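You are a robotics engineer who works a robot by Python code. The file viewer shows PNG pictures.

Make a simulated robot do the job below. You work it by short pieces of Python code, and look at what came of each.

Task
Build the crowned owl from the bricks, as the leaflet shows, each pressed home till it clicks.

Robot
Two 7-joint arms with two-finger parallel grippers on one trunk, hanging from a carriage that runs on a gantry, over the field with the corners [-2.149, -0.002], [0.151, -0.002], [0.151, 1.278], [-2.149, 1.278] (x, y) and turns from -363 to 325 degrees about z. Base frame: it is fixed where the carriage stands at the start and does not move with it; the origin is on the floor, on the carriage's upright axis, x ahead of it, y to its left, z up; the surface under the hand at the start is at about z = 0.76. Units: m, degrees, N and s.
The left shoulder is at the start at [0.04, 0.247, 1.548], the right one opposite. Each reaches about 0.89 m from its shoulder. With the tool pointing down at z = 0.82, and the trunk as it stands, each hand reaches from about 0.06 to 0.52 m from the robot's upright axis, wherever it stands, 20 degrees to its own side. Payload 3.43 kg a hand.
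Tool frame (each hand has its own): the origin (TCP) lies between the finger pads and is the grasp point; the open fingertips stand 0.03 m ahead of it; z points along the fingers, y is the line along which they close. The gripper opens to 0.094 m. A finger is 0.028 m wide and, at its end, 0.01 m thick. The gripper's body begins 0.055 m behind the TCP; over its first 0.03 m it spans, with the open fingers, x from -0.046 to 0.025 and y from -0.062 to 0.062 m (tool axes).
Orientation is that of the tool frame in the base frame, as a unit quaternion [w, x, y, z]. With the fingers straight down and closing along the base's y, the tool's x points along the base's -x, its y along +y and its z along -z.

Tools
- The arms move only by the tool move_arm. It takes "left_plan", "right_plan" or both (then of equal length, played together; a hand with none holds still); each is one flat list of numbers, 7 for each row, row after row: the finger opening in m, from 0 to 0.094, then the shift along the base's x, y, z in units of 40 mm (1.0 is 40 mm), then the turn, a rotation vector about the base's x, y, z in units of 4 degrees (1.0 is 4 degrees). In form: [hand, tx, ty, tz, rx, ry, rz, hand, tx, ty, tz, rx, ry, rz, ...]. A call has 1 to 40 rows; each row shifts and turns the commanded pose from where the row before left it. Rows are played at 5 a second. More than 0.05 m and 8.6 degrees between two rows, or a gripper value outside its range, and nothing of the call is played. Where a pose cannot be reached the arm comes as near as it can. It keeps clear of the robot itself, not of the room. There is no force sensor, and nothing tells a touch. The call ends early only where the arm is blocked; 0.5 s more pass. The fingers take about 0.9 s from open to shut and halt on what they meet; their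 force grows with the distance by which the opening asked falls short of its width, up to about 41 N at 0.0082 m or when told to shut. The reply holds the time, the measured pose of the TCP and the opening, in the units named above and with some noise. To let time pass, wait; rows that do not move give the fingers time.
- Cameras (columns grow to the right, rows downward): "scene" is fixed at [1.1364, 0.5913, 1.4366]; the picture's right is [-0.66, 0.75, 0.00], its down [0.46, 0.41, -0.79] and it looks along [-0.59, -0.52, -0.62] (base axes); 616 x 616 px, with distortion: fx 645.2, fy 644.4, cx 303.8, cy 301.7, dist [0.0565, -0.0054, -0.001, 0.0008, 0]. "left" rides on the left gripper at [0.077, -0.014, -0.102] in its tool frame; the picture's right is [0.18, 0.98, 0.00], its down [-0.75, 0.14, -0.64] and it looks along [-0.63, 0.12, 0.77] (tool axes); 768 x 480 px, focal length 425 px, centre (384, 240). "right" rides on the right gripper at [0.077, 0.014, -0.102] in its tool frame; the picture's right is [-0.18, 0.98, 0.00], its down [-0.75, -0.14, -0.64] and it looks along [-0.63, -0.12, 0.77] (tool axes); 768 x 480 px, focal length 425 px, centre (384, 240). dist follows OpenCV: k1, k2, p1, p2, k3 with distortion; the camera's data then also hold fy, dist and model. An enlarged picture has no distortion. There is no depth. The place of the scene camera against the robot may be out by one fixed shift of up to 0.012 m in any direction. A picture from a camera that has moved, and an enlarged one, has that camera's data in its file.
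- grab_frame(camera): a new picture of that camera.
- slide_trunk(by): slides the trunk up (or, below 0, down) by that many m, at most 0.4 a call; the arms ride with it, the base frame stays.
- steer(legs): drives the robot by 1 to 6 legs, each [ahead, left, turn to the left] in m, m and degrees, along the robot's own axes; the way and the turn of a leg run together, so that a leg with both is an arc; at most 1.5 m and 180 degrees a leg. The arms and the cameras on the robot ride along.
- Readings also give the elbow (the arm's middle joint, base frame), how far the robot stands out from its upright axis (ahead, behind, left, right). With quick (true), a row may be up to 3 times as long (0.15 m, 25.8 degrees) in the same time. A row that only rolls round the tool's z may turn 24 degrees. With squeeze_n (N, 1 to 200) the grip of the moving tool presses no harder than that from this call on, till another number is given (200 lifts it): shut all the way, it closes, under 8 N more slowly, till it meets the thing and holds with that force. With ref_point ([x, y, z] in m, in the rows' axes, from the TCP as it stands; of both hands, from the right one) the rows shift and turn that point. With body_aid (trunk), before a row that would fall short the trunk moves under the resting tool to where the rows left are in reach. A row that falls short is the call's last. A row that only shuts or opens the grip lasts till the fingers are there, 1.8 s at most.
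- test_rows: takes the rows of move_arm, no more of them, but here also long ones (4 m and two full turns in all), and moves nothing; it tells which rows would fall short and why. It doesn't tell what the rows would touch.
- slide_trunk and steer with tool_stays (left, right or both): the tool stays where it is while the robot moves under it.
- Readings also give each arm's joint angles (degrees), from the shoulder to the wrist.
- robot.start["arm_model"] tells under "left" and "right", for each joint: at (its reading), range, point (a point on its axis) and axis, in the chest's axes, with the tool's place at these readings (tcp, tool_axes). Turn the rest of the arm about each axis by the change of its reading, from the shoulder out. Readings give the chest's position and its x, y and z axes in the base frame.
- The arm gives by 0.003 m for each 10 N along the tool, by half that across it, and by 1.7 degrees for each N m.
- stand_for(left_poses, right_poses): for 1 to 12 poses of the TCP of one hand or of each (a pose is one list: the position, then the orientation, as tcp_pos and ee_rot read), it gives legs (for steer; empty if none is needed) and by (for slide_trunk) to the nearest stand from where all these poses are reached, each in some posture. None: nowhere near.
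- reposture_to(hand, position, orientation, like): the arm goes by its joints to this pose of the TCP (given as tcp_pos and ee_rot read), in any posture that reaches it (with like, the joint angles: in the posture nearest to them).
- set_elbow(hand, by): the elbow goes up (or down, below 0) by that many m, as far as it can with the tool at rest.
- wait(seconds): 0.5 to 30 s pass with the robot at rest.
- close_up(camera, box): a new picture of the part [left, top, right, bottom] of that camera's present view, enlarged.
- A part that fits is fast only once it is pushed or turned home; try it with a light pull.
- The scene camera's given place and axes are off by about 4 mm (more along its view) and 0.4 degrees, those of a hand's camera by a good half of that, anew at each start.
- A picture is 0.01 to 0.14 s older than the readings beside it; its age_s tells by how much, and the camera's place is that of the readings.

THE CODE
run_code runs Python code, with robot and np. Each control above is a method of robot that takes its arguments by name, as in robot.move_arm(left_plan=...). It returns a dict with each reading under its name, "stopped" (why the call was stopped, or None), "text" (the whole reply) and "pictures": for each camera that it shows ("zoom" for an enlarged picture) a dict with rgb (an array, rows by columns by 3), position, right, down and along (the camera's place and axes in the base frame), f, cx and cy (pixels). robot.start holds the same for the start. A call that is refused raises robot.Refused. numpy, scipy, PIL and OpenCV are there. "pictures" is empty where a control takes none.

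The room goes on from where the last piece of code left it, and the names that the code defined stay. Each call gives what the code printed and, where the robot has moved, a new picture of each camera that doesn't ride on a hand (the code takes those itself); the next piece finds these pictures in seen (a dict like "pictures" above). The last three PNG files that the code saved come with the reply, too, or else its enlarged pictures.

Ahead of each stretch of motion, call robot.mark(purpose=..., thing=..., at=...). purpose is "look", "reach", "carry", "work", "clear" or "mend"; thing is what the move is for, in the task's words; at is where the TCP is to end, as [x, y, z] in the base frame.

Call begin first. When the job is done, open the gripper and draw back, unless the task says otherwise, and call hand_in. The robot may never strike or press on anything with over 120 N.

Request:
begin()

```text
The code runs in /workdir/runs/start0.
clock: 0.0
left_tcp_pos: [0.4782, 0.227, 1.0739]
left_ee_rot: [0.0, 0.0, 1.0, -0.001]
left_grip_width: 0.0941
left_joint angles: [8.4, 1.0, -5.4, 94.1, 8.2, -102.5, -2.9]
left_elbow: [0.1214, 0.2504, 1.2169]
right_tcp_pos: [0.4912, -0.1511, 0.9975]
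right_ee_rot: [0.0, 0.0, 1.0, 0.0]
right_grip_width: 0.0943
right_joint angles: [11.4, -2.3, -11.4, 77.6, -1.9, -89.3, 13.5]
right_elbow: [0.1372, -0.2253, 1.2217]
trunk travel left (down, up): [-0.781, 0.0]
robot x, y, heading: [-0.0003, 0.0008, 0.0]
stands out: [0.536, 0.094, 0.306, 0.306]
chest position: [0.0003, 0.0012, 1.549]
chest axes: [[1.0, 0.0, 0.0], [0.0, 1.0, 0.0], [0.0, 0.0, 1.0]]
at 0 s; pictures: scene
```

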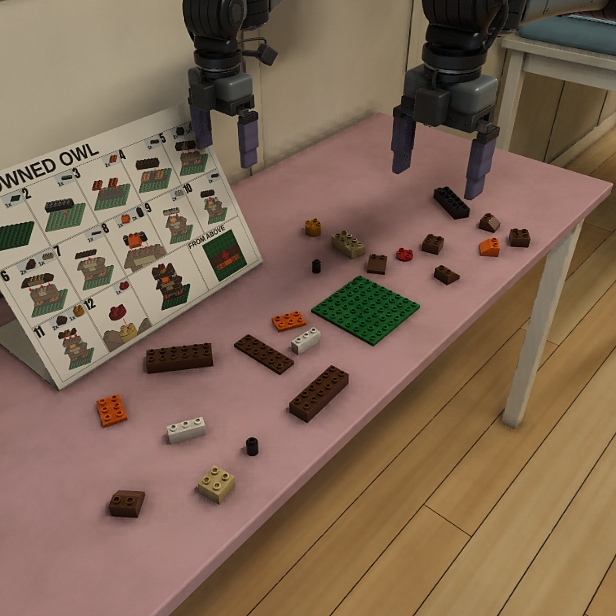

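```python
from PIL import Image
import os, json
print(robot.start.keys())
print({k:(v if k not in('pictures','arm_model') else None) for k,v in robot.start.items()})
print(robot.start['arm_model'])
def save(p,name):
    Image.fromarray(np.asarray(p['rgb']).astype(np.uint8)).save(name)
L=robot.grab_frame(camera='left'); R=robot.grab_frame(camera='right')
print(L['pictures'].keys(), {k:v for k,v in L['pictures']['left'].items() if k!='rgb'})
save(L['pictures']['left'],'l.png'); save(R['pictures']['right'],'r.png')
z=robot.close_up(camera='scene',box=[0,100,280,400]); save(z['pictures']['zoom'],'z.png')
print({k:v for k,v in z['pictures']['zoom'].items() if k!='rgb'}, z['pictures']['zoom']['rgb'].shape)
```

```text
dict_keys(['stopped', 'text', 'clock', 'left_tcp_pos', 'left_ee_rot', 'left_grip_width', 'left_joint angles', 'left_elbow', 'right_tcp_pos', 'right_ee_rot', 'right_grip_width', 'right_joint angles', 'right_elbow', 'trunk travel left (down, up)', 'robot x, y, heading', 'stands out', 'chest position', 'chest axes', 'pictures', 'arm_model'])
{'stopped': None, 'text': 'clock: 0.0\nleft_tcp_pos: [0.4782, 0.227, 1.0739]\nleft_ee_rot: [0.0, 0.0, 1.0, -0.001]\nleft_grip_width: 0.0941\nleft_joint angles: [8.4, 1.0, -5.4, 94.1, 8.2, -102.5, -2.9]\nleft_elbow: [0.1214, 0.2504, 1.2169]\nright_tcp_pos: [0.4912, -0.1511, 0.9975]\nright_ee_rot: [0.0, 0.0, 1.0, 0.0]\nright_grip_width: 0.0943\nright_joint angles: [11.4, -2.3, -11.4, 77.6, -1.9, -89.3, 13.5]\nright_elbow: [0.1372, -0.2253, 1.2217]\ntrunk travel left (down, up): [-0.781, 0.0]\nrobot x, y, heading: [-0.0003, 0.0008, 0.0]\nstands out: [0.536, 0.094, 0.306, 0.306]\nchest position: [0.0003, 0.0012, 1.549]\nchest axes: [[1.0, 0.0, 0.0], [0.0, 1.0, 0.0], [0.0, 0.0, 1.0]]', 'clock': 0.0, 'left_tcp_pos': [0.4782, 0.227, 1.0739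], 'left_ee_rot': [0.0, 0.0, 1.0, -0.001], 'left_grip_width': 0.0941, 'left_joint angles': [8.4, 1.0, -5.4, 94.1, 8.2, -102.5, -2.9], 'left_elbow': [0.1214, 0.2504, 1.2169], 'right_tcp_pos': [0.4912, -0.1511, 0.9975], 'right_ee_rot': [0.0, 0.0, 1.0, 0.0], 'right_grip_width': 0.0943, 'right_joint angles': [11.4, -2.3, -11.4, 77.6, -1.9, -89.3, 13.5], 'right_elbow': [0.1372, -0.2253, 1.2217], 'trunk travel left (down, up)': [-0.781, 0.0], 'robot x, y, heading': [-0.0003, 0.0008, 0.0], 'stands out': [0.536, 0.094, 0.306, 0.306], 'chest position': [0.0003, 0.0012, 1.549], 'chest axes': [[1.0, 0.0, 0.0], [0.0, 1.0, 0.0], [0.0, 0.0, 1.0]], 'pictures': None, 'arm_model': None}
{'left': {'at': [8.4, 1.01, -5.37, 94.1, 8.24, -102.5, -2.87], 'range': [[-66.0, 170.0], [-23.0, 147.0], [-147.0, 147.0], [2.0, 144.0], [-84.0, 84.0], [-115.0, 115.0], [-172.0, 172.0]], 'point': [[0.04, 0.1732, 0.0], [0.04, 0.2462, 0.0], [0.0548, 0.248, -0.1005], [0.1203, 0.2492, -0.3306], [0.4022, 0.2228, -0.3005], [0.4784, 0.2266, -0.2836], [0.4784, 0.2266, -0.3386]], 'axis': [[0.0, -1.0, 0.0], [0.9893, 0.0, 0.1461], [-0.146, -0.0176, 0.9891], [-0.09, -0.9955, -0.031], [-0.2161, -0.0108, 0.9763], [0.0502, -0.9987, 0.0], [0.0001, 0.0, 1.0]], 'slides': [False, False, False, False, False, False, False], 'tcp': [0.4784, 0.2266, -0.4736], 'tool_axes': [[-1.0, -0.0001, 0.0001], [-0.0001, 1.0, 0.0], [-0.0001, 0.0, -1.0]]}, 'right': {'at': [11.43, -2.3, -11.37, 77.61, -1.89, -89.26, 13.48], 'range': [[-66.0, 170.0], [-23.0, 147.0], [-147.0, 147.0], [2.0, 144.0], [-84.0, 84.0], [-115.0, 115.0], [-172.0, 172.0]], 'point': [[0.04, -0.1732, 0.0], [0.04, -0.2462, 0.0], [0.0601, -0.2421, -0.0995], [0.1371, -0.2264, -0.3255], [0.4139, -0.1696, -0.3604], [0.4899, -0.1514, -0.3614], [0.4899, -0.1514, -0.4164]], 'axis':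 [[0.0, -1.0, 0.0], [-0.9802, 0.0, -0.1982], [0.198, 0.0402, -0.9794], [0.201, -0.9796, 0.0004], [-0.0125, -0.003, -0.9999], [0.2332, -0.9724, 0.0], [0.0, 0.0, -1.0]], 'slides': [False, False, False, False, False, False, False], 'tcp': [0.4899, -0.1514, -0.5514], 'tool_axes': [[-1.0, -0.0001, 0.0], [-0.0001, 1.0, 0.0], [0.0, 0.0, -1.0]]}}
dict_keys(['left']) {'position': array([0.4022, 0.2118, 1.1754]), 'right': array([-1.845e-01,  9.828e-01,  8.000e-04]), 'down': array([0.7528, 0.1409, 0.643 ]), 'along': array([ 0.6319,  0.1192, -0.7658]), 'f': 424.9, 'cx': 384.0, 'cy': 240.0, 'age_s': 0.024}
{'position': array([1.1364, 0.5913, 1.4366]), 'right': array([-0.6587,  0.7524,  0.    ]), 'down': array([ 0.4646,  0.4068, -0.7865]), 'along': array([-0.5918, -0.5181, -0.6175]), 'f': 1329.4, 'cx': 641.7, 'cy': 413.3, 'age_s': 0.086} (616, 616, 3)
at 0 s; pictures: l.png, r.png, z.png
```

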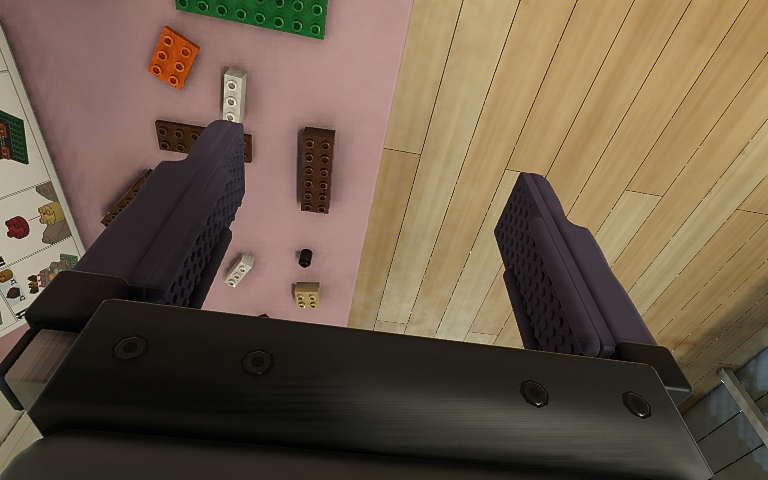

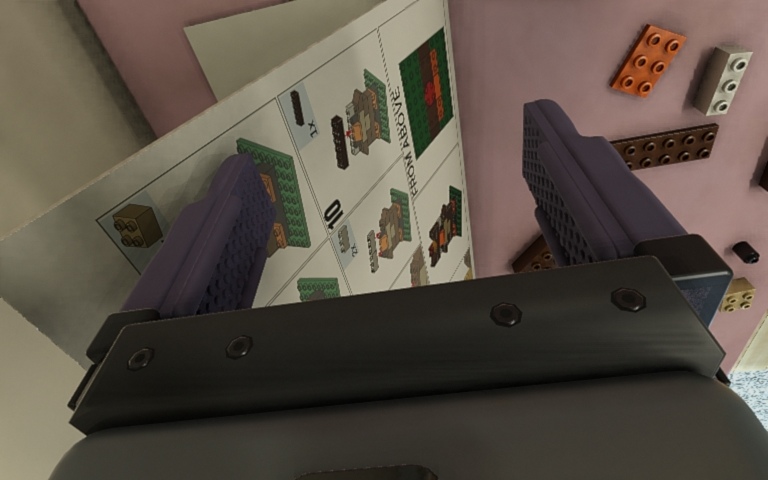

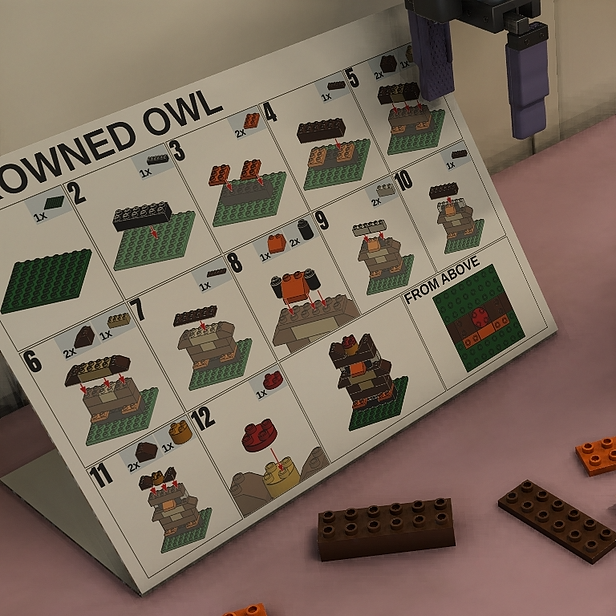

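```python
def zoom(cam,box,name=None):
    z=robot.close_up(camera=cam,box=box)['pictures']['zoom']
    if name: save(z,name)
    return z
zoom('scene',[0,170,100,270],'a.png');zoom('scene',[65,140,165,240],'b.png');zoom('scene',[125,115,225,215],'c.png')
```

```text
at 0 s; pictures: a.png, b.png, c.png
```

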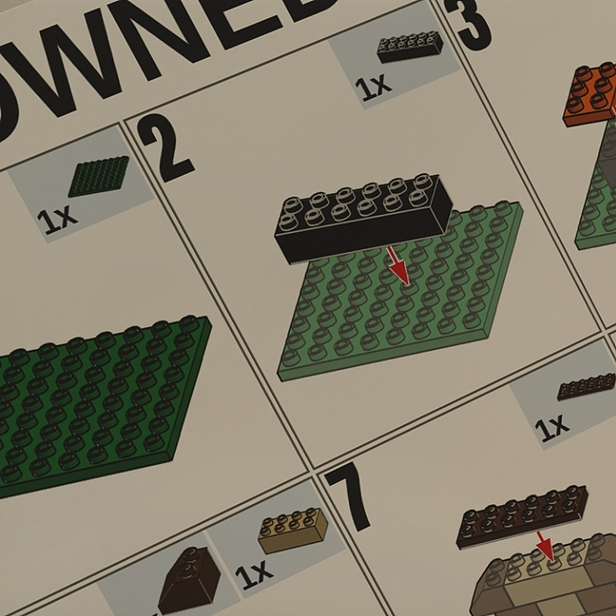

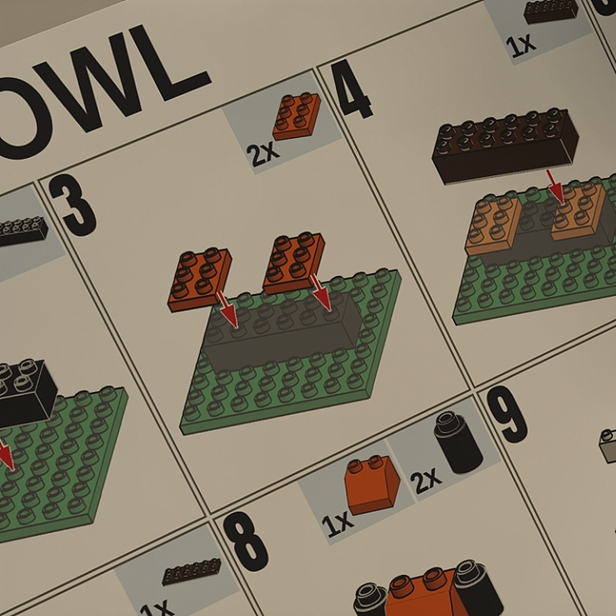

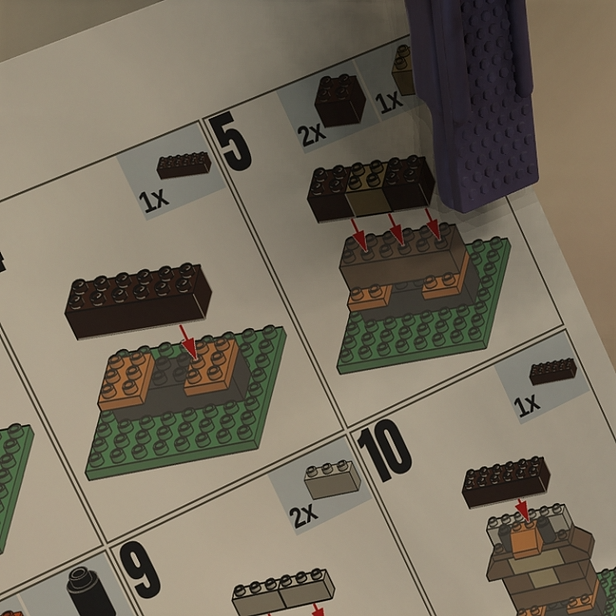

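```python
zoom('scene',[0,235,100,335],'a.png');zoom('scene',[70,200,170,300],'b.png');zoom('scene',[140,165,240,265],'c.png')
```

```text
at 0 s; pictures: a.png, b.png, c.png
```

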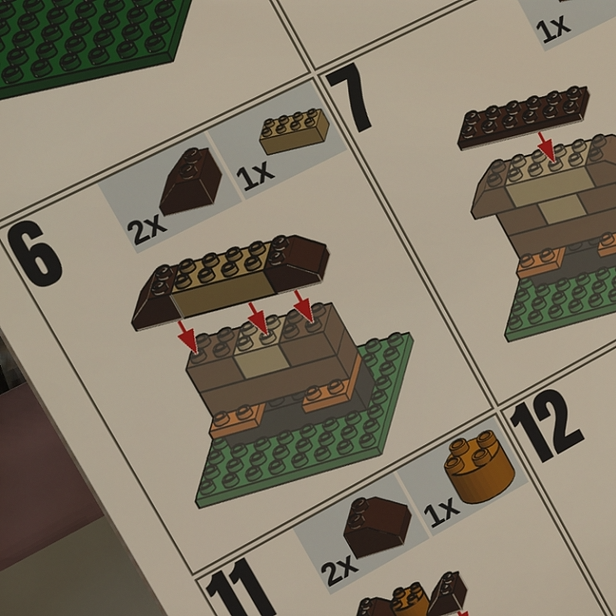

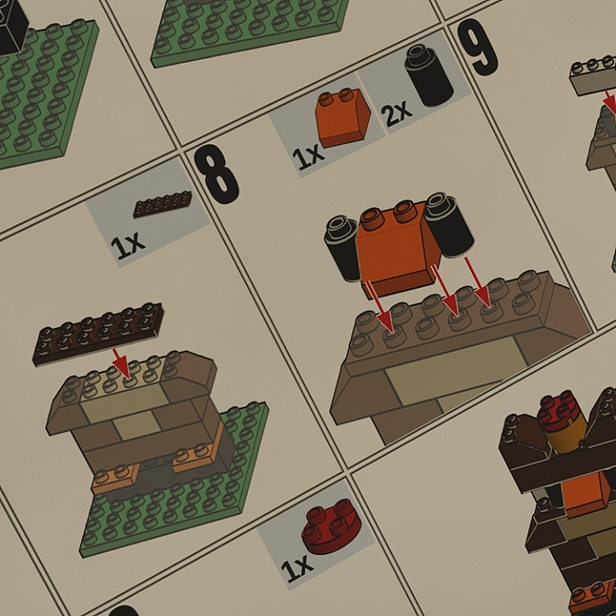

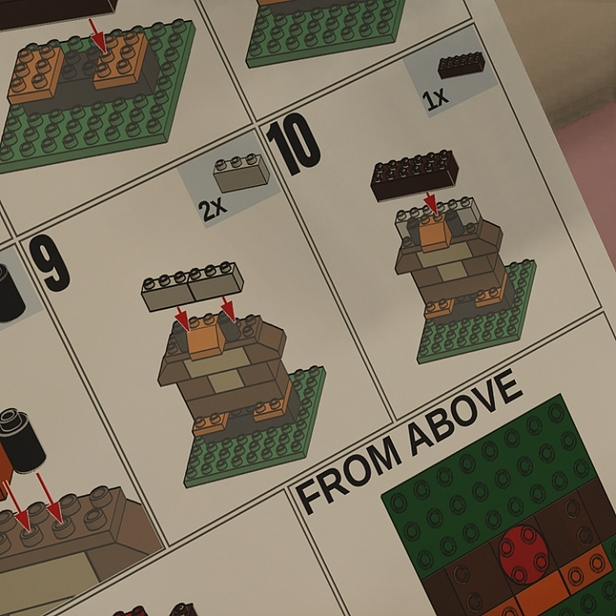

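```python
zoom('scene',[30,285,130,385],'a.png');zoom('scene',[110,240,210,340],'b.png');zoom('scene',[170,205,270,305],'c.png')
```

```text
at 0 s; pictures: a.png, b.png, c.png
```

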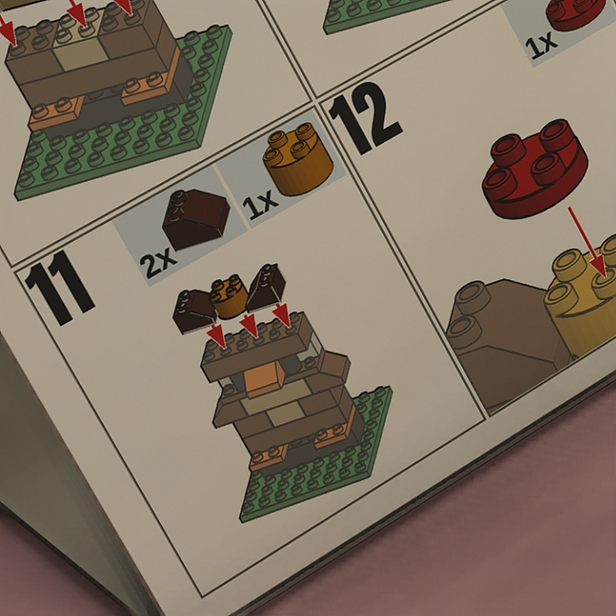

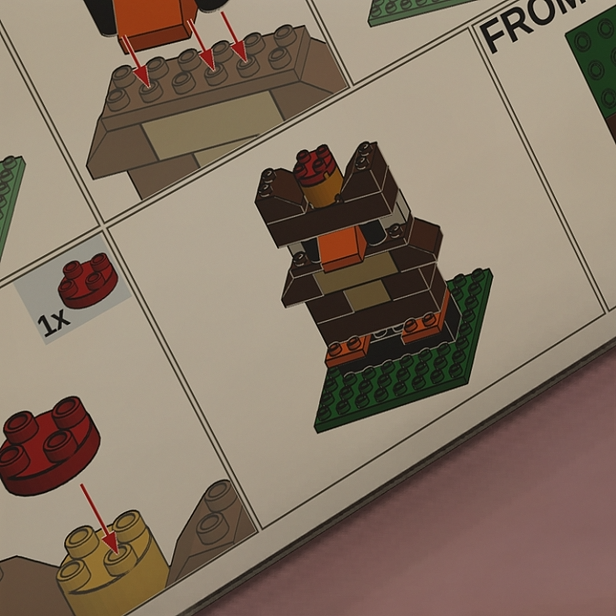

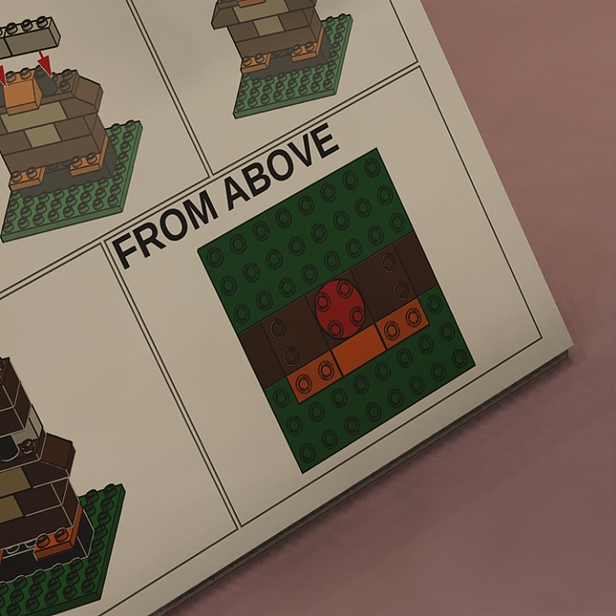

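```python
import cv2
def rotsave(z,name,ang=-22,s=1.4):
    im=np.asarray(z['rgb']).astype(np.uint8)
    M=cv2.getRotationMatrix2D((308,308),ang,s); M[:,2]+=200
    o=cv2.warpAffine(im,M,(1016,1016),flags=cv2.INTER_CUBIC)
    o=np.clip(255*(o/255.)**0.7*1.1,0,255).astype(np.uint8)
    Image.fromarray(o).save(name)
rotsave(zoom('scene',[150,195,210,255]),'a.png')
rotsave(zoom('scene',[140,252,200,312]),'b.png')
rotsave(zoom('scene',[45,315,105,375]),'c.png')
```

```text
at 0 s; pictures: a.png, b.png, c.png
```

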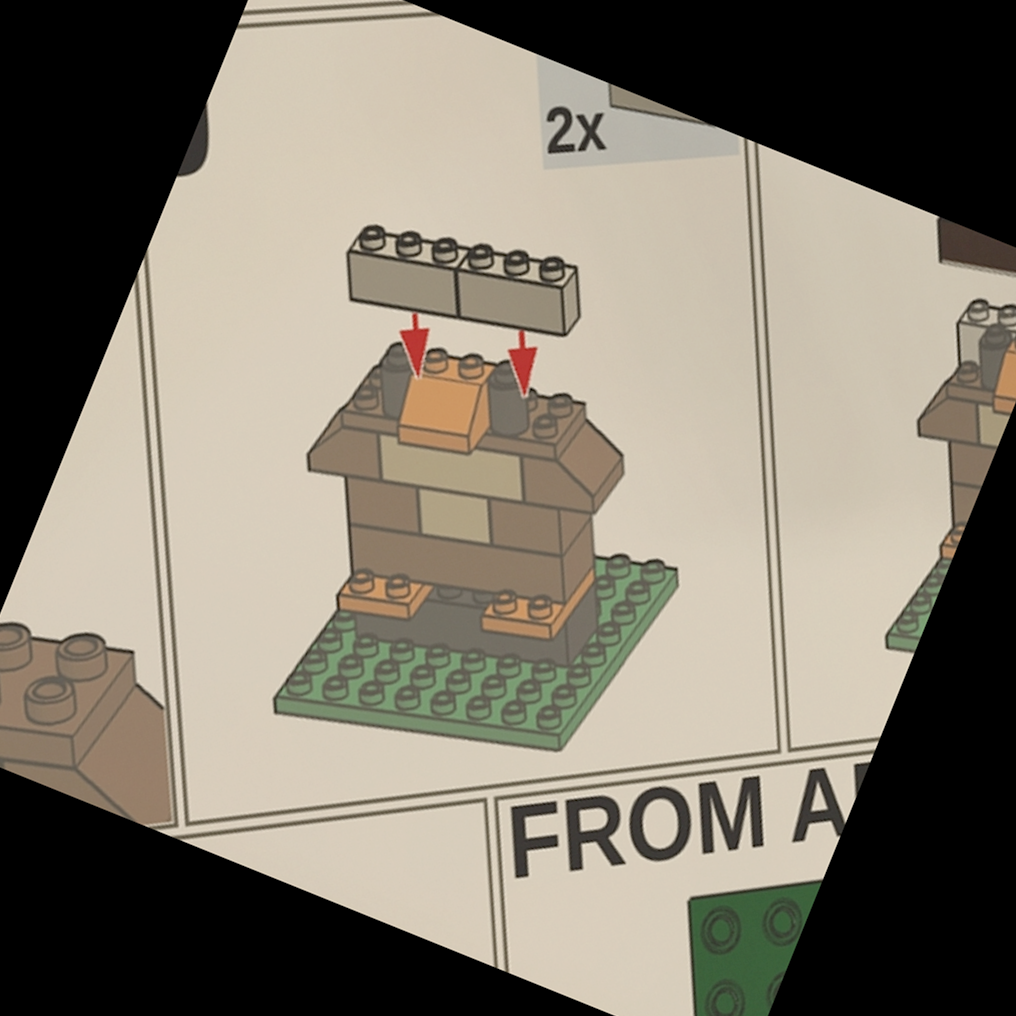

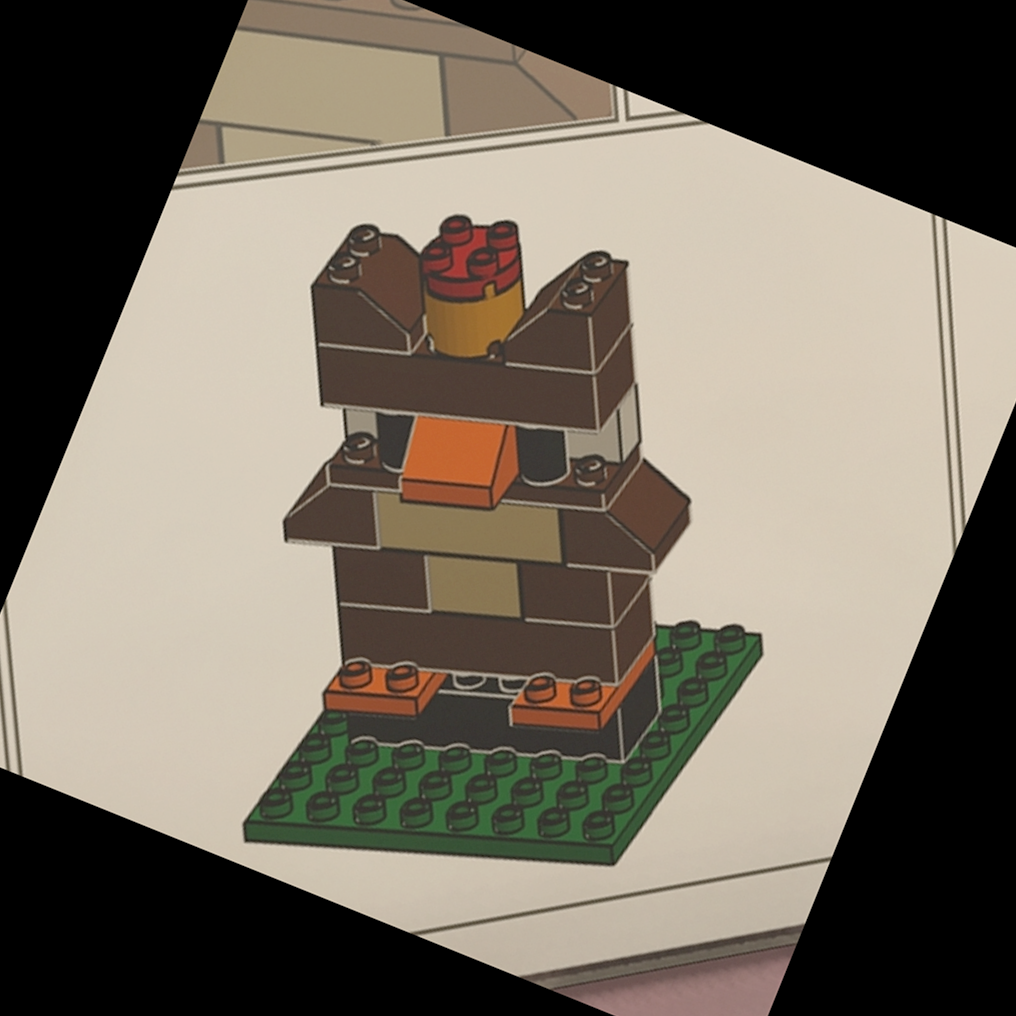

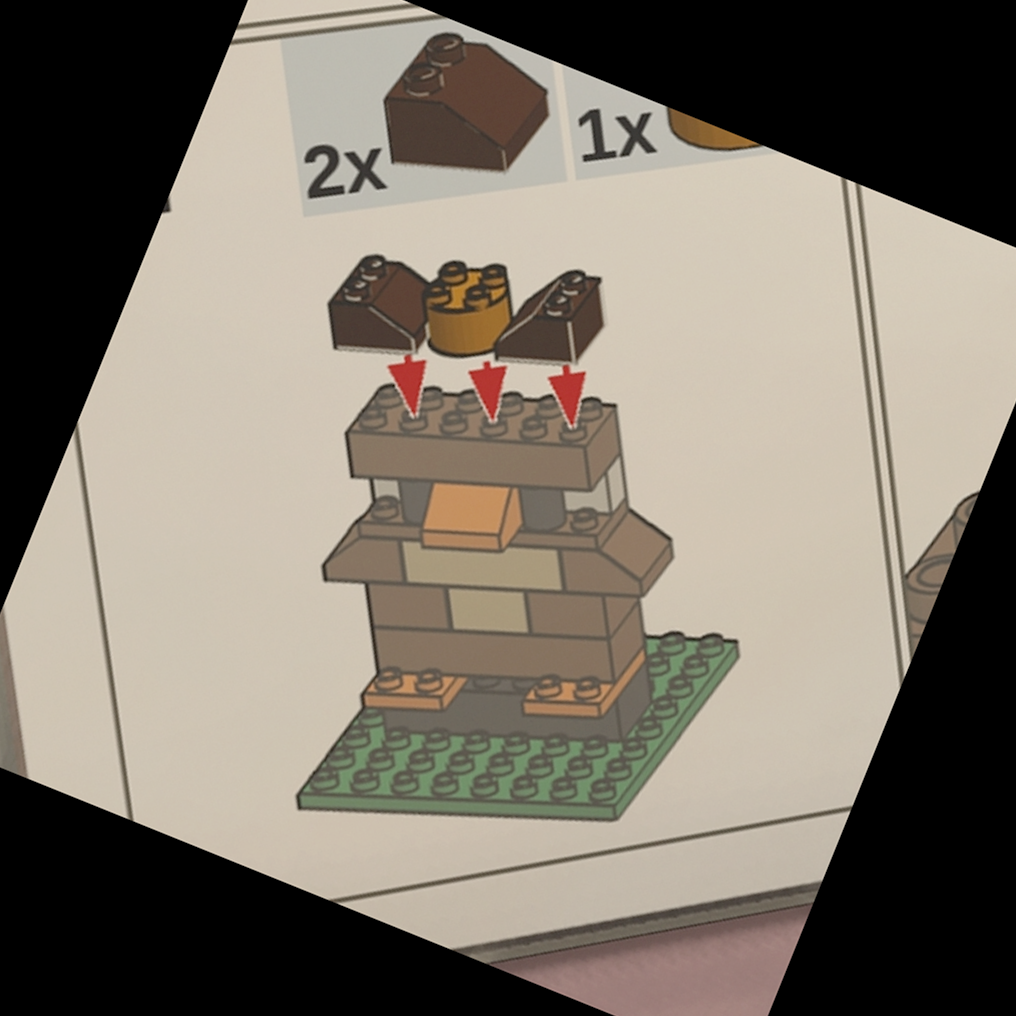

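```python
zoom('scene',[410,165,550,305],'a.png');zoom('scene',[285,200,435,350],'b.png');zoom('scene',[80,290,360,540],'c.png')
```

```text
at 0 s; pictures: a.png, b.png, c.png
```

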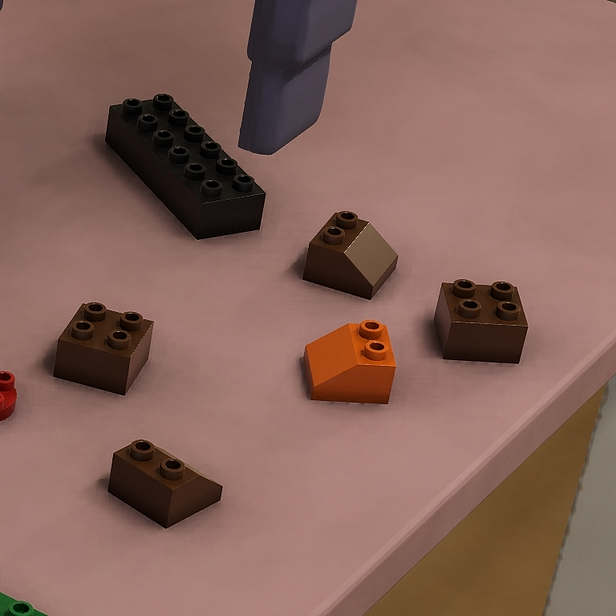

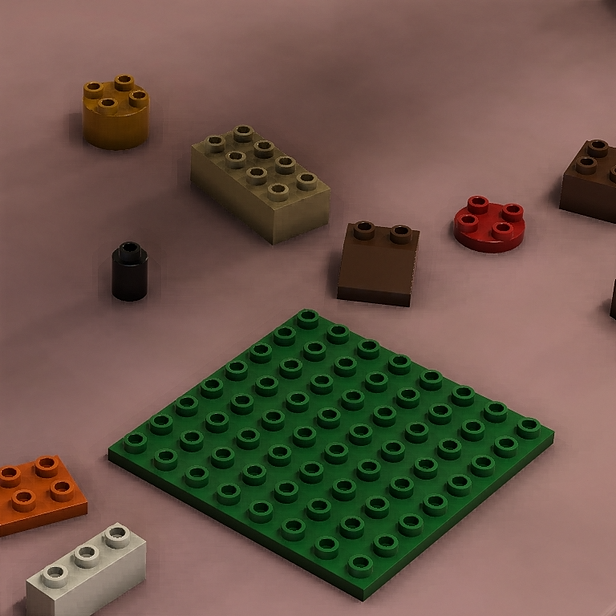

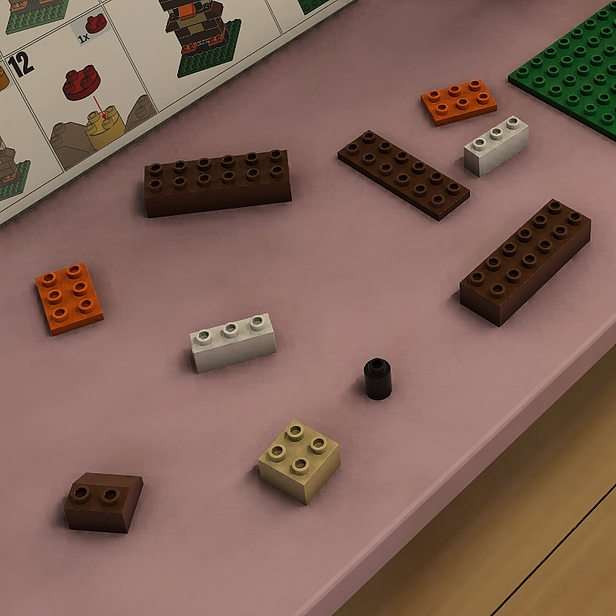

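```python
from scipy.spatial.transform import Rotation as Rot
from scipy.optimize import least_squares
S=robot.grab_frame(camera='scene')['pictures']['scene']
print({k:v for k,v in S.items() if k!='rgb'})
def ray(p,u,v):
    if p.get('dist') is not None:
        K=np.array([[p['f'],0,p['cx']],[0,p.get('fy',p['f']),p['cy']],[0,0,1.]])
        x,y=cv2.undistortPoints(np.array([[[u,v]]],float),K,np.array(p['dist'],float))[0,0]
    else: x,y=(u-p['cx'])/p['f'],(v-p['cy'])/p['f']
    d=np.array(p['along'])+x*np.array(p['right'])+y*np.array(p['down'])
    return np.array(p['position']),d/np.linalg.norm(d)
def bp(p,u,v,z):
    o,d=ray(p,u,v); return o+d*(z-o[2])/d[2]
px={'black26':(451,197),'slopeA':(489,219),'b22A':(519,234),'oslope':(490,243),'b22B':(433,239),'slopeB':(446,270),'red':(404,253),'slopeC':(378,259),'tan24':(348,239),'yel':(313,223),'eyeA':(316,262),'plate':(365,308),'oplA':(288,319),'whA':(305,336),'bpl':(264,353),'b26A':(319,387),'b26B':(180,352),'oplB':(112,408),'whB':(186,425),'eyeB':(252,441),'tan22':(216,479),'slopeD':(127,498)}
for k,(u,v) in px.items(): print(k,bp(S,u,v,0.775).round(3))
for k,(u,v) in {'pl1':(311,311),'pl2':(359,276),'pl3':(420,307),'pl4':(374,346),'tblcornerA':(382,113),'tblB':(612,183),'tbl front':(160,610),'leafL':(60,390),'leafR':(262,263)}.items(): print(k,bp(S,u,v,0.76).round(3))
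```

```text
{'position': array([1.1364, 0.5913, 1.4366]), 'right': array([-0.6587,  0.7524,  0.    ]), 'down': array([ 0.4646,  0.4068, -0.7865]), 'along': array([-0.5918, -0.5181, -0.6175]), 'f': 645.2, 'cx': 303.8, 'cy': 301.7, 'fy': 644.4, 'dist': array([ 0.0565, -0.0054, -0.001 ,  0.0008,  0.    ]), 'model': 'radial', 'age_s': 0.086}
black26 [0.035 0.034 0.775]
slopeA [0.063 0.137 0.775]
b22A [0.076 0.207 0.775]
oslope [0.14  0.181 0.775]
b22B [0.197 0.093 0.775]
slopeB [0.269 0.165 0.775]
red [0.272 0.079 0.775]
slopeC [0.32  0.055 0.775]
tan24 [ 0.302 -0.028  0.775]
yel [ 0.302 -0.115  0.775]
eyeA [ 0.401 -0.024  0.775]
plate [0.449 0.123 0.775]
oplA [0.553 0.047 0.775]
whA [0.566 0.095 0.775]
bpl [0.636 0.074 0.775]
b26A [0.636 0.182 0.775]
b26B [ 0.718 -0.023  0.775]
oplB [ 0.852 -0.006  0.775]
whB [0.806 0.094 0.775]
eyeB [0.768 0.179 0.775]
tan22 [0.838 0.187 0.775]
slopeD [0.926 0.127 0.775]
pl1 [0.499 0.049 0.76 ]
pl2 [0.367 0.049 0.76 ]
pl3 [0.37 0.18 0.76]
pl4 [0.5  0.18 0.76]
tblcornerA [-0.267 -0.359  0.76 ]
tblB [-0.268  0.252  0.76 ]
tbl front [0.981 0.255 0.76 ]
leafL [ 0.873 -0.104  0.76 ]
leafR [ 0.452 -0.11   0.76 ]
at 0 s; pictures: none, as the robot has not moved
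```

```python
np.set_printoptions(precision=4,suppress=True,linewidth=160)
P=[];C=[];Q=[]
for i in range(8):
    r=robot.grab_frame(camera='left')
    if i==0: print(r.keys()); print(r['text'])
    p=r['pictures']['left']
    print(p['position'],p['right'],p['along'],r.get('left_tcp_pos'),r.get('left_ee_rot'))
zl=zoom('left',[165,0,345,112],'a.png'); print({k:v for k,v in zl.items() if k!='rgb'}, zl['rgb'].shape)
zs=zoom('scene',[305,250,425,370],'b.png')
zoom('left',[280,110,408,230],'c.png')
```

```text
dict_keys(['stopped', 'text', 'taken', 'pictures'])
taken
[0.4022 0.2118 1.1754] [-0.1845  0.9828  0.0008] [ 0.6319  0.1192 -0.7658] None None
[0.4022 0.2118 1.1754] [-0.1845  0.9828  0.0008] [ 0.6319  0.1192 -0.7658] None None
[0.4022 0.2118 1.1754] [-0.1845  0.9828  0.0008] [ 0.6319  0.1192 -0.7658] None None
[0.4022 0.2118 1.1754] [-0.1845  0.9828  0.0008] [ 0.6319  0.1192 -0.7658] None None
[0.4022 0.2118 1.1754] [-0.1845  0.9828  0.0008] [ 0.6319  0.1192 -0.7658] None None
[0.4022 0.2118 1.1754] [-0.1845  0.9828  0.0008] [ 0.6319  0.1192 -0.7658] None None
[0.4022 0.2118 1.1754] [-0.1845  0.9828  0.0008] [ 0.6319  0.1192 -0.7658] None None
[0.4022 0.2118 1.1754] [-0.1845  0.9828  0.0008] [ 0.6319  0.1192 -0.7658] None None
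{'position': array([0.4022, 0.2118, 1.1754]), 'right': array([-0.1845,  0.9828,  0.0008]), 'down': array([0.7528, 0.1409, 0.643 ]), 'along': array([ 0.6319,  0.1192, -0.7658]), 'f': 1812.9, 'cx': 934.4, 'cy': 1024.0, 'age_s': 0.024} (480, 768, 3)
at 0 s; pictures: a.png, b.png, c.png
```

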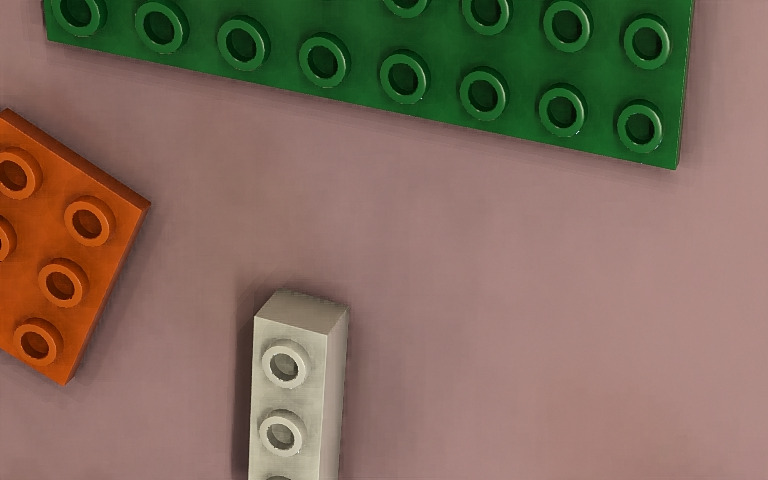

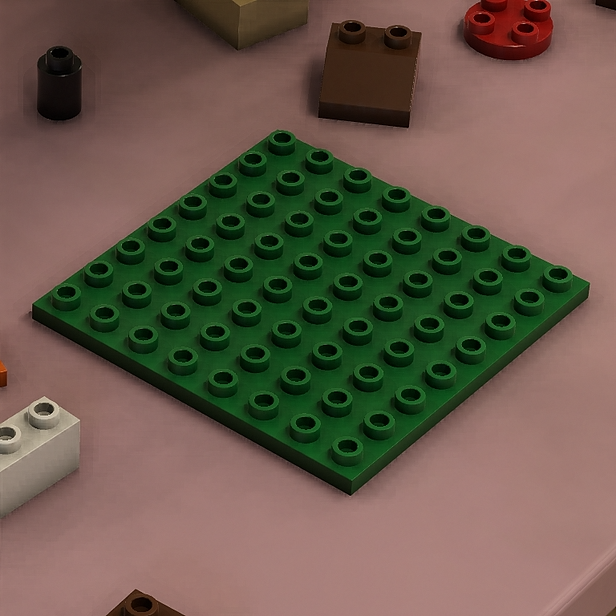

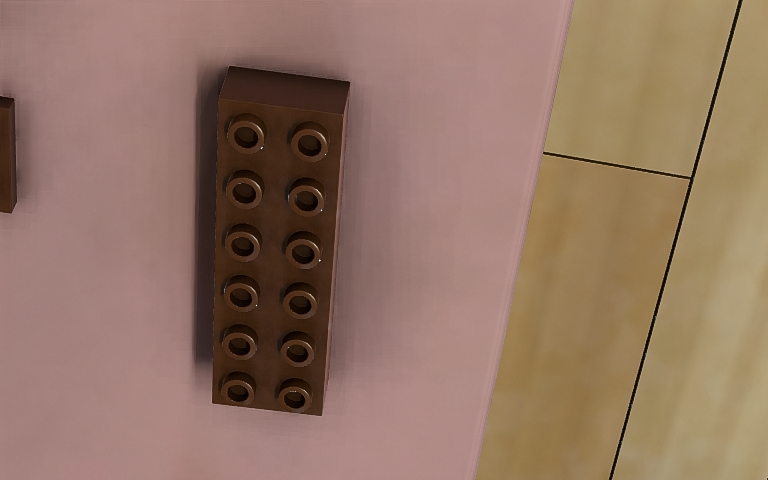

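```python
lib=r'''
import numpy as np, cv2
from scipy.spatial.transform import Rotation as Rot
from scipy.optimize import least_squares
from scipy.ndimage import map_coordinates, gaussian_filter
from PIL import Image
G=dict(P=0.016,H=0.0192,h=0.0064,sr=0.0048,si=0.0031,sh=0.0044,gap=0.0001,lip=0.0036)
def T_(p,R):
    T=np.eye(4);T[:3,:3]=R;T[:3,3]=p;return T
def Tz(x,y,z,yaw): return T_([x,y,z],Rot.from_euler('z',yaw,degrees=True).as_matrix())
def Tq(p,q): return T_(p,Rot.from_quat([q[1],q[2],q[3],q[0]]).as_matrix())
def ap(T,X): return np.asarray(X)@T[:3,:3].T+T[:3,3]
def camT(p): 
    R=np.array([p['right'],p['down'],p['along']],float).T
    u,_,v=np.linalg.svd(R); return T_(p['position'],u@v)
def proj(p,X,Tc=None):
    Tc=p['T'] if Tc is None else Tc
    Y=(np.asarray(X)-Tc[:3,3])@Tc[:3,:3]
    return np.stack([p['f']*Y[...,0]/Y[...,2]+p['cx']-0.5,p['f']*Y[...,1]/Y[...,2]+p['cy']-0.5],-1)
def backp(p,u,v,z):
    Tc=p['T'];d=Tc[:3,:3]@np.array([(u+.5-p['cx'])/p['f'],(v+.5-p['cy'])/p['f'],1.]);o=Tc[:3,3]
    return o+d*(z-o[2])/d[2]
# model frame: origin at the middle of the underside, x along the long side (slopes: falling toward +x)
def model(kind,g=G):
    typ,nx,ny,lay=kind; P=g['P']; H=g['H'] if lay==3 else g['h']
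    a,b=nx*P/2-g['gap'],ny*P/2-g['gap']
    m=dict(kind=kind,H=H,a=a,b=b)
    m['studs']=np.array([[(i-(nx-1)/2)*P,(j-(ny-1)/2)*P] for i in range(nx) for j in range(ny) if not(typ=='slope' and i>0)])
    if typ=='round': m['r']=a; return m
    if typ=='box': prof=[(-a,0),(a,0),(a,H),(-a,H)]
    else: prof=[(-a,0),(a,0),(a,g['lip']),(g.get('sx',0),H),(-a,H)]
    n=len(prof); planes=[]; edges=[]
    for i in range(n):
        (x0,z0),(x1,z1)=prof[i],prof[(i+1)%n]
        nn=np.array([z1-z0,0,-(x1-x0)]);nn/=np.linalg.norm(nn);planes.append([*nn,nn@[x0,0,z0]])
        for s in(-b,b): edges.append(((x0,s,z0),(x1,s,z1)))
        edges.append(((x0,-b,z0),(x0,b,z0)))
    planes+= [[0,1,0,b],[0,-1,0,b]]
    m['planes']=np.array(planes);m['edges']=np.array(edges,float);return m
def hit_cyl(X,D,c,r,z0,z1):
    x=X[:,:2]-c;d=D[:,:2];A=(d*d).sum(1)+1e-18;B=(x*d).sum(1);C=(x*x).sum(1)-r*r
    disc=B*B-A*C;ok=disc>0;s=np.sqrt(np.maximum(disc,0));t0=(-B-s)/A;t1=(-B+s)/A
    dz=np.where(abs(D[:,2])<1e-12,1e-12,D[:,2]);ta=(z0-X[:,2])/dz;tb=(z1-X[:,2])/dz
    lo=np.maximum(np.maximum(t0,np.minimum(ta,tb)),0);hi=np.minimum(np.minimum(t1,np.maximum(ta,tb)),1)
    return ok&(hi>lo)
def hit_planes(X,D,pl,e):
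    num=pl[:,3]-e-X@pl[:,:3].T;den=D@pl[:,:3].T;den=np.where(abs(den)<1e-12,1e-12,den);t=num/den
    lo=np.maximum(np.where(den<0,t,-9).max(1),0);hi=np.minimum(np.where(den>0,t,9).min(1),1);return hi>lo
def boxm(lo,hi):
    return dict(planes=np.array([[1,0,0,hi[0]],[-1,0,0,-lo[0]],[0,1,0,hi[1]],[0,-1,0,-lo[1]],[0,0,1,hi[2]],[0,0,-1,-lo[2]]],float),studs=[],H=0)
def occl(m,X,o,g=G,e=5e-5):
    D=o-X
    h=hit_cyl(X,D,np.zeros(2),m['r']-e,e,m['H']-e) if 'r' in m else hit_planes(X,D,m['planes'],e)
    for c in m['studs']: h|=hit_cyl(X,D,c,g['sr']-e,m['H'],m['H']+g['sh']-e)
    return h
def samples(m,o,step=0.0015,g=G,ns=16,bottom=True,ref=None):
    X=[];Tn=[];K=[]
    def circ(c,r,z,n,k):
        t=(np.arange(n)+.5)*2*np.pi/n
        X.append(np.c_[c[0]+r*np.cos(t),c[1]+r*np.sin(t),np.full(n,z)]);Tn.append(np.c_[-np.sin(t),np.cos(t),0*t]);K.append(np.full(n,k))
    def seg(p,q,k,n=None):
        p=np.array(p);q=np.array(q);L=np.linalg.norm(q-p);n=n or max(2,int(round(L/step)));t=(np.arange(n)+.5)/n
        X.append(p+t[:,None]*(q-p));Tn.append(np.tile((q-p)/L,(n,1)));K.append(np.full(n,k))
    def sil(c,r,z0,z1,k,n):
        d=o[:2]-c;L=np.linalg.norm(d)
        a0=np.arctan2(d[1],d[0]);da=np.arccos(min(r/L,1))
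        for s in(-1,1):
            q=c+r*np.array([np.cos(a0+s*da),np.sin(a0+s*da)]);seg([*q,z0],[*q,z1],k,n)
    if 'r' in m:
        circ([0,0],m['r'],m['H'],48,0);circ([0,0],m['r'],0,48,1);sil(np.zeros(2),m['r'],0,m['H'],0,10 if m['H']>.01 else 3)
    else:
        for i,(p,q) in enumerate(m['edges']):
            n=None if ref is None else max(2,int(round(np.linalg.norm(ref['edges'][i][0]-ref['edges'][i][1])/step)))
            seg(p,q,1 if max(p[2],q[2])<1e-6 else 0,n)
    for c in m['studs']:
        circ(c,g['sr'],m['H']+g['sh'],ns,2);circ(c,g['si'],m['H']+g['sh'],ns,3);circ(c,g['sr'],m['H'],ns,4)
    return np.vstack(X),np.vstack(Tn),np.concatenate(K)
def prep(p):
    if 'lg' not in p:
        im=np.asarray(p['rgb']).astype(np.float32)
        p['lg']=gaussian_filter(np.sqrt(im+4),(0.8,0.8,0))
    return p['lg']
def visible(p,m,T,others=(),g=G,kinds=(0,1,2,3,4),step=0.0015):
    o=ap(np.linalg.inv(T),p['T'][:3,3]);X,Tn,K=samples(m,o,step=step,g=g)
    v=~occl(m,X,o,g)&np.isin(K,kinds);W=ap(T,X)
    for mo,To in others:
        Ti=np.linalg.inv(To);idx=np.where(v)[0]
        if len(idx): v[idx]&=~occl(mo,ap(Ti,W[idx]),ap(Ti,p['T'][:3,3]),g,e=-2e-4 if len(mo['studs']) else 0)
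    uv=proj(p,W);h,w=p['rgb'].shape[:2]
    v&=(uv[:,0]>4)&(uv[:,0]<w-5)&(uv[:,1]>4)&(uv[:,1]<h-5)
    if p.get('mask') is not None:
        i=np.where(v)[0];v[i]&=p['mask'][uv[i,1].astype(int),uv[i,0].astype(int)]
    return X,Tn,K,v
def match(p,W,Wt,win):
    lg=prep(p);uv=proj(p,W);t=proj(p,W+1e-4*Wt)-uv;t/=np.linalg.norm(t,axis=1)[:,None]+1e-12;n=np.c_[-t[:,1],t[:,0]]
    s=np.arange(-win-1,win+1.01,0.5);prof=0
    for dt in(-1,0,1):
        q=uv[:,None]+s[None,:,None]*n[:,None]+dt*t[:,None]
        prof=prof+np.stack([map_coordinates(lg[...,c],[q[...,1],q[...,0]],order=1,mode='nearest') for c in range(3)],-1)/3
    gr=np.linalg.norm(prof[:,2:]-prof[:,:-2],axis=-1);s=s[1:-1]
    pk=np.zeros_like(gr);pk[:,1:-1]=gr[:,1:-1]*((gr[:,1:-1]>=gr[:,2:])&(gr[:,1:-1]>=gr[:,:-2]))
    j=np.clip((np.sqrt(pk)*np.exp(-.5*(s/(0.8*win))**2)).argmax(1),1,len(s)-2);i=np.arange(len(j))
    a,b,c=gr[i,j-1],gr[i,j],gr[i,j+1];den=a-2*b+c;off=np.clip(np.where(den<-1e-9,.5*(a-c)/np.minimum(den,-1e-9),0),-1,1)
    d=s[j]+.5*off;w=np.clip((pk[i,j]-0.06)/0.3,0,1)
    return uv+d[:,None]*n,n,w
def dT(x): return T_(np.array(x[:3])*1e-3,Rot.from_rotvec(np.radians(x[3:6])).as_matrix())
def fit(pics,m,T,free=(0,1,5),others=(),wins=(1.6,1.0,0.6,0.4,0.3),kinds=(0,1,2,3,4),g=G,ret=False):
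    free=list(free)
    for wmm in wins:
        obs=[]
        for p in pics:
            X,Tn,K,v=visible(p,m,T,list(others)+p.get('occ',[]),g,kinds)
            if v.sum()<3: continue
            sc=p['f']/np.linalg.norm(p['T'][:3,3]-T[:3,3])*1e-3
            q,n,w=match(p,ap(T,X[v]),Tn[v]@T[:3,:3].T,max(1.5,wmm*sc));obs.append((p,X[v],q,n,w,K[v],max(0.4,wmm*sc*.25)))
        def res(y):
            x=np.zeros(6);x[free]=y;Tt=T@dT(x)
            return np.concatenate([((proj(p,ap(Tt,X))-q)*n).sum(1)*w/s for p,X,q,n,w,K,s in obs]+[y*1e-2])
        r=least_squares(res,np.zeros(len(free)),loss='cauchy');x=np.zeros(6);x[free]=r.x;T=T@dT(x)
    e=np.concatenate([abs(((proj(p,ap(T,X))-q)*n).sum(1))[w>.3] for p,X,q,n,w,K,s in obs]);N=sum(len(o[1]) for o in obs)
    info=dict(n=N,good=round(float((e<0.8).sum()/N),2),med=round(float(np.median(e)),2))
    return (T,info,obs) if ret else (T,info)
def score(p,m,T,others=(),sig=1.5,kinds=(0,1,2,3)):
    X,Tn,K,v=visible(p,m,T,list(others)+p.get('occ',[]),kinds=kinds);return X[v],Tn[v]
def search(p,m,T,rx=6,ry=6,yaws=(0,),st=1.0,others=(),kinds=(0,1,2,3),rz=0):
    sc=p['f']/np.linalg.norm(p['T'][:3,3]-T[:3,3])*1e-3
    lg=gaussian_filter(prep(p),(max(.5,.25*st*sc),max(.5,.25*st*sc),0));gy,gx=np.gradient(lg,axis=(0,1))
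    A=(gx*gx).sum(-1);B=(gx*gy).sum(-1);C=(gy*gy).sum(-1);h,w=A.shape;best=(-1,None)
    off=np.array([[a,b,c] for a in np.arange(-rx,rx+.01,st) for b in np.arange(-ry,ry+.01,st) for c in np.arange(-rz,rz+.01,st)])*1e-3
    for y in yaws:
        Ty=T@Tz(0,0,0,y);X,Tn=score(p,m,Ty,others,kinds=kinds);W=ap(Ty,X)
        if len(W)<3: continue
        t=proj(p,W+1e-4*Tn@Ty[:3,:3].T)-proj(p,W);t/=np.linalg.norm(t,axis=1)[:,None];nx,ny=-t[:,1],t[:,0]
        ow=off@T[:3,:3].T;uv=np.rint(proj(p,W[None]+ow[:,None])).astype(int);u=uv[...,0].clip(0,w-1);v=uv[...,1].clip(0,h-1)
        s=np.maximum(A[v,u]*nx*nx+2*B[v,u]*nx*ny+C[v,u]*ny*ny,0)**.25-0.7*np.maximum(A[v,u]*ny*ny-2*B[v,u]*nx*ny+C[v,u]*nx*nx,0)**.25
        s=s.mean(1);j=s.argmax()
        if s[j]>best[0]:
            Tb=Ty.copy();Tb[:3,3]+=ow[j];best=(s[j],Tb)
    return best[1]
def draw(p,items,others=(),gam=0.7,scale=1,col=None):
    im=np.ascontiguousarray((255*(np.asarray(p['rgb'])/255.)**gam).astype(np.uint8))
    if scale!=1: im=cv2.resize(im,None,fx=scale,fy=scale,interpolation=cv2.INTER_CUBIC)
    for k,(m,T) in enumerate(items):
        X,Tn,K,v=visible(p,m,T,list(others)+[it for j,it in enumerate(items) if j!=k]+p.get('occ',[]),step=0.0012)
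        for u in (proj(p,ap(T,X[v]))+.5)*scale-.5: cv2.circle(im,(int(round(u[0]*8)),int(round(u[1]*8))),6,col or [(0,255,255),(255,255,0),(255,0,255)][k%3],-1,cv2.LINE_AA,3)
    return im
def yaw_(T): return np.degrees(np.arctan2(T[1,0],T[0,0]))
def desc(T):
    e=Rot.from_matrix(T[:3,:3]).as_euler('ZYX',degrees=True)
    return 'xyz(mm) %.2f %.2f %.2f yaw %.2f pitch %.2f roll %.2f'%(*(T[:3,3]*1e3),*e)
def png(im,name): Image.fromarray(np.asarray(im).astype(np.uint8)).save(name)
def tile(ims,nc):
    h,w=ims[0].shape[:2];ims=list(ims)+[np.zeros_like(ims[0])]*(-len(ims)%nc)
    return np.vstack([np.hstack(ims[i:i+nc]) for i in range(0,len(ims),nc)])
'''
open('lib.py','w').write(lib); exec(lib)
zs['T']=camT(zs); zl['T']=camT(zl)
PL=('box',8,8,1)
mp=model(PL)
T0=Tz(0.435,0.115,0.76,0)
T1=search(zs,mp,T0,7,7,yaws=(-2,-1,0,1,2))
T1,info=fit([zs],mp,T1); print(desc(T1),info)
T2,info=fit([zs],mp,T1,free=range(6)); print(desc(T2),info)
T3,info=fit([zs],mp,T1,free=(0,1,2,5)); print(desc(T3),info)
png(draw(zs,[(mp,T2)],scale=1.6),'a.png')
T4=search(zl,mp,T3,7,7,yaws=(-1,0,1),rz=0)
T4,info=fit([zl],mp,T4,free=(0,1,2,5)); print(desc(T4),info)
png(draw(zl,[(mp,T4)],scale=1.5),'b.png')
```

```text
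xyz(mm) 437.76 116.34 760.00 yaw -0.47 pitch 0.00 roll 0.00 {'n': 3086, 'good': 0.52, 'med': 0.67}
xyz(mm) 442.39 119.68 764.76 yaw -0.51 pitch 0.17 roll -0.02 {'n': 3086, 'good': 0.76, 'med': 0.5}
xyz(mm) 443.36 120.28 765.63 yaw -0.45 pitch 0.00 roll 0.00 {'n': 3086, 'good': 0.75, 'med': 0.51}
xyz(mm) 451.70 116.01 762.04 yaw -1.62 pitch 0.00 roll 0.00 {'n': 494, 'good': 0.29, 'med': 0.79}
at 0 s; pictures: a.png, b.png
```

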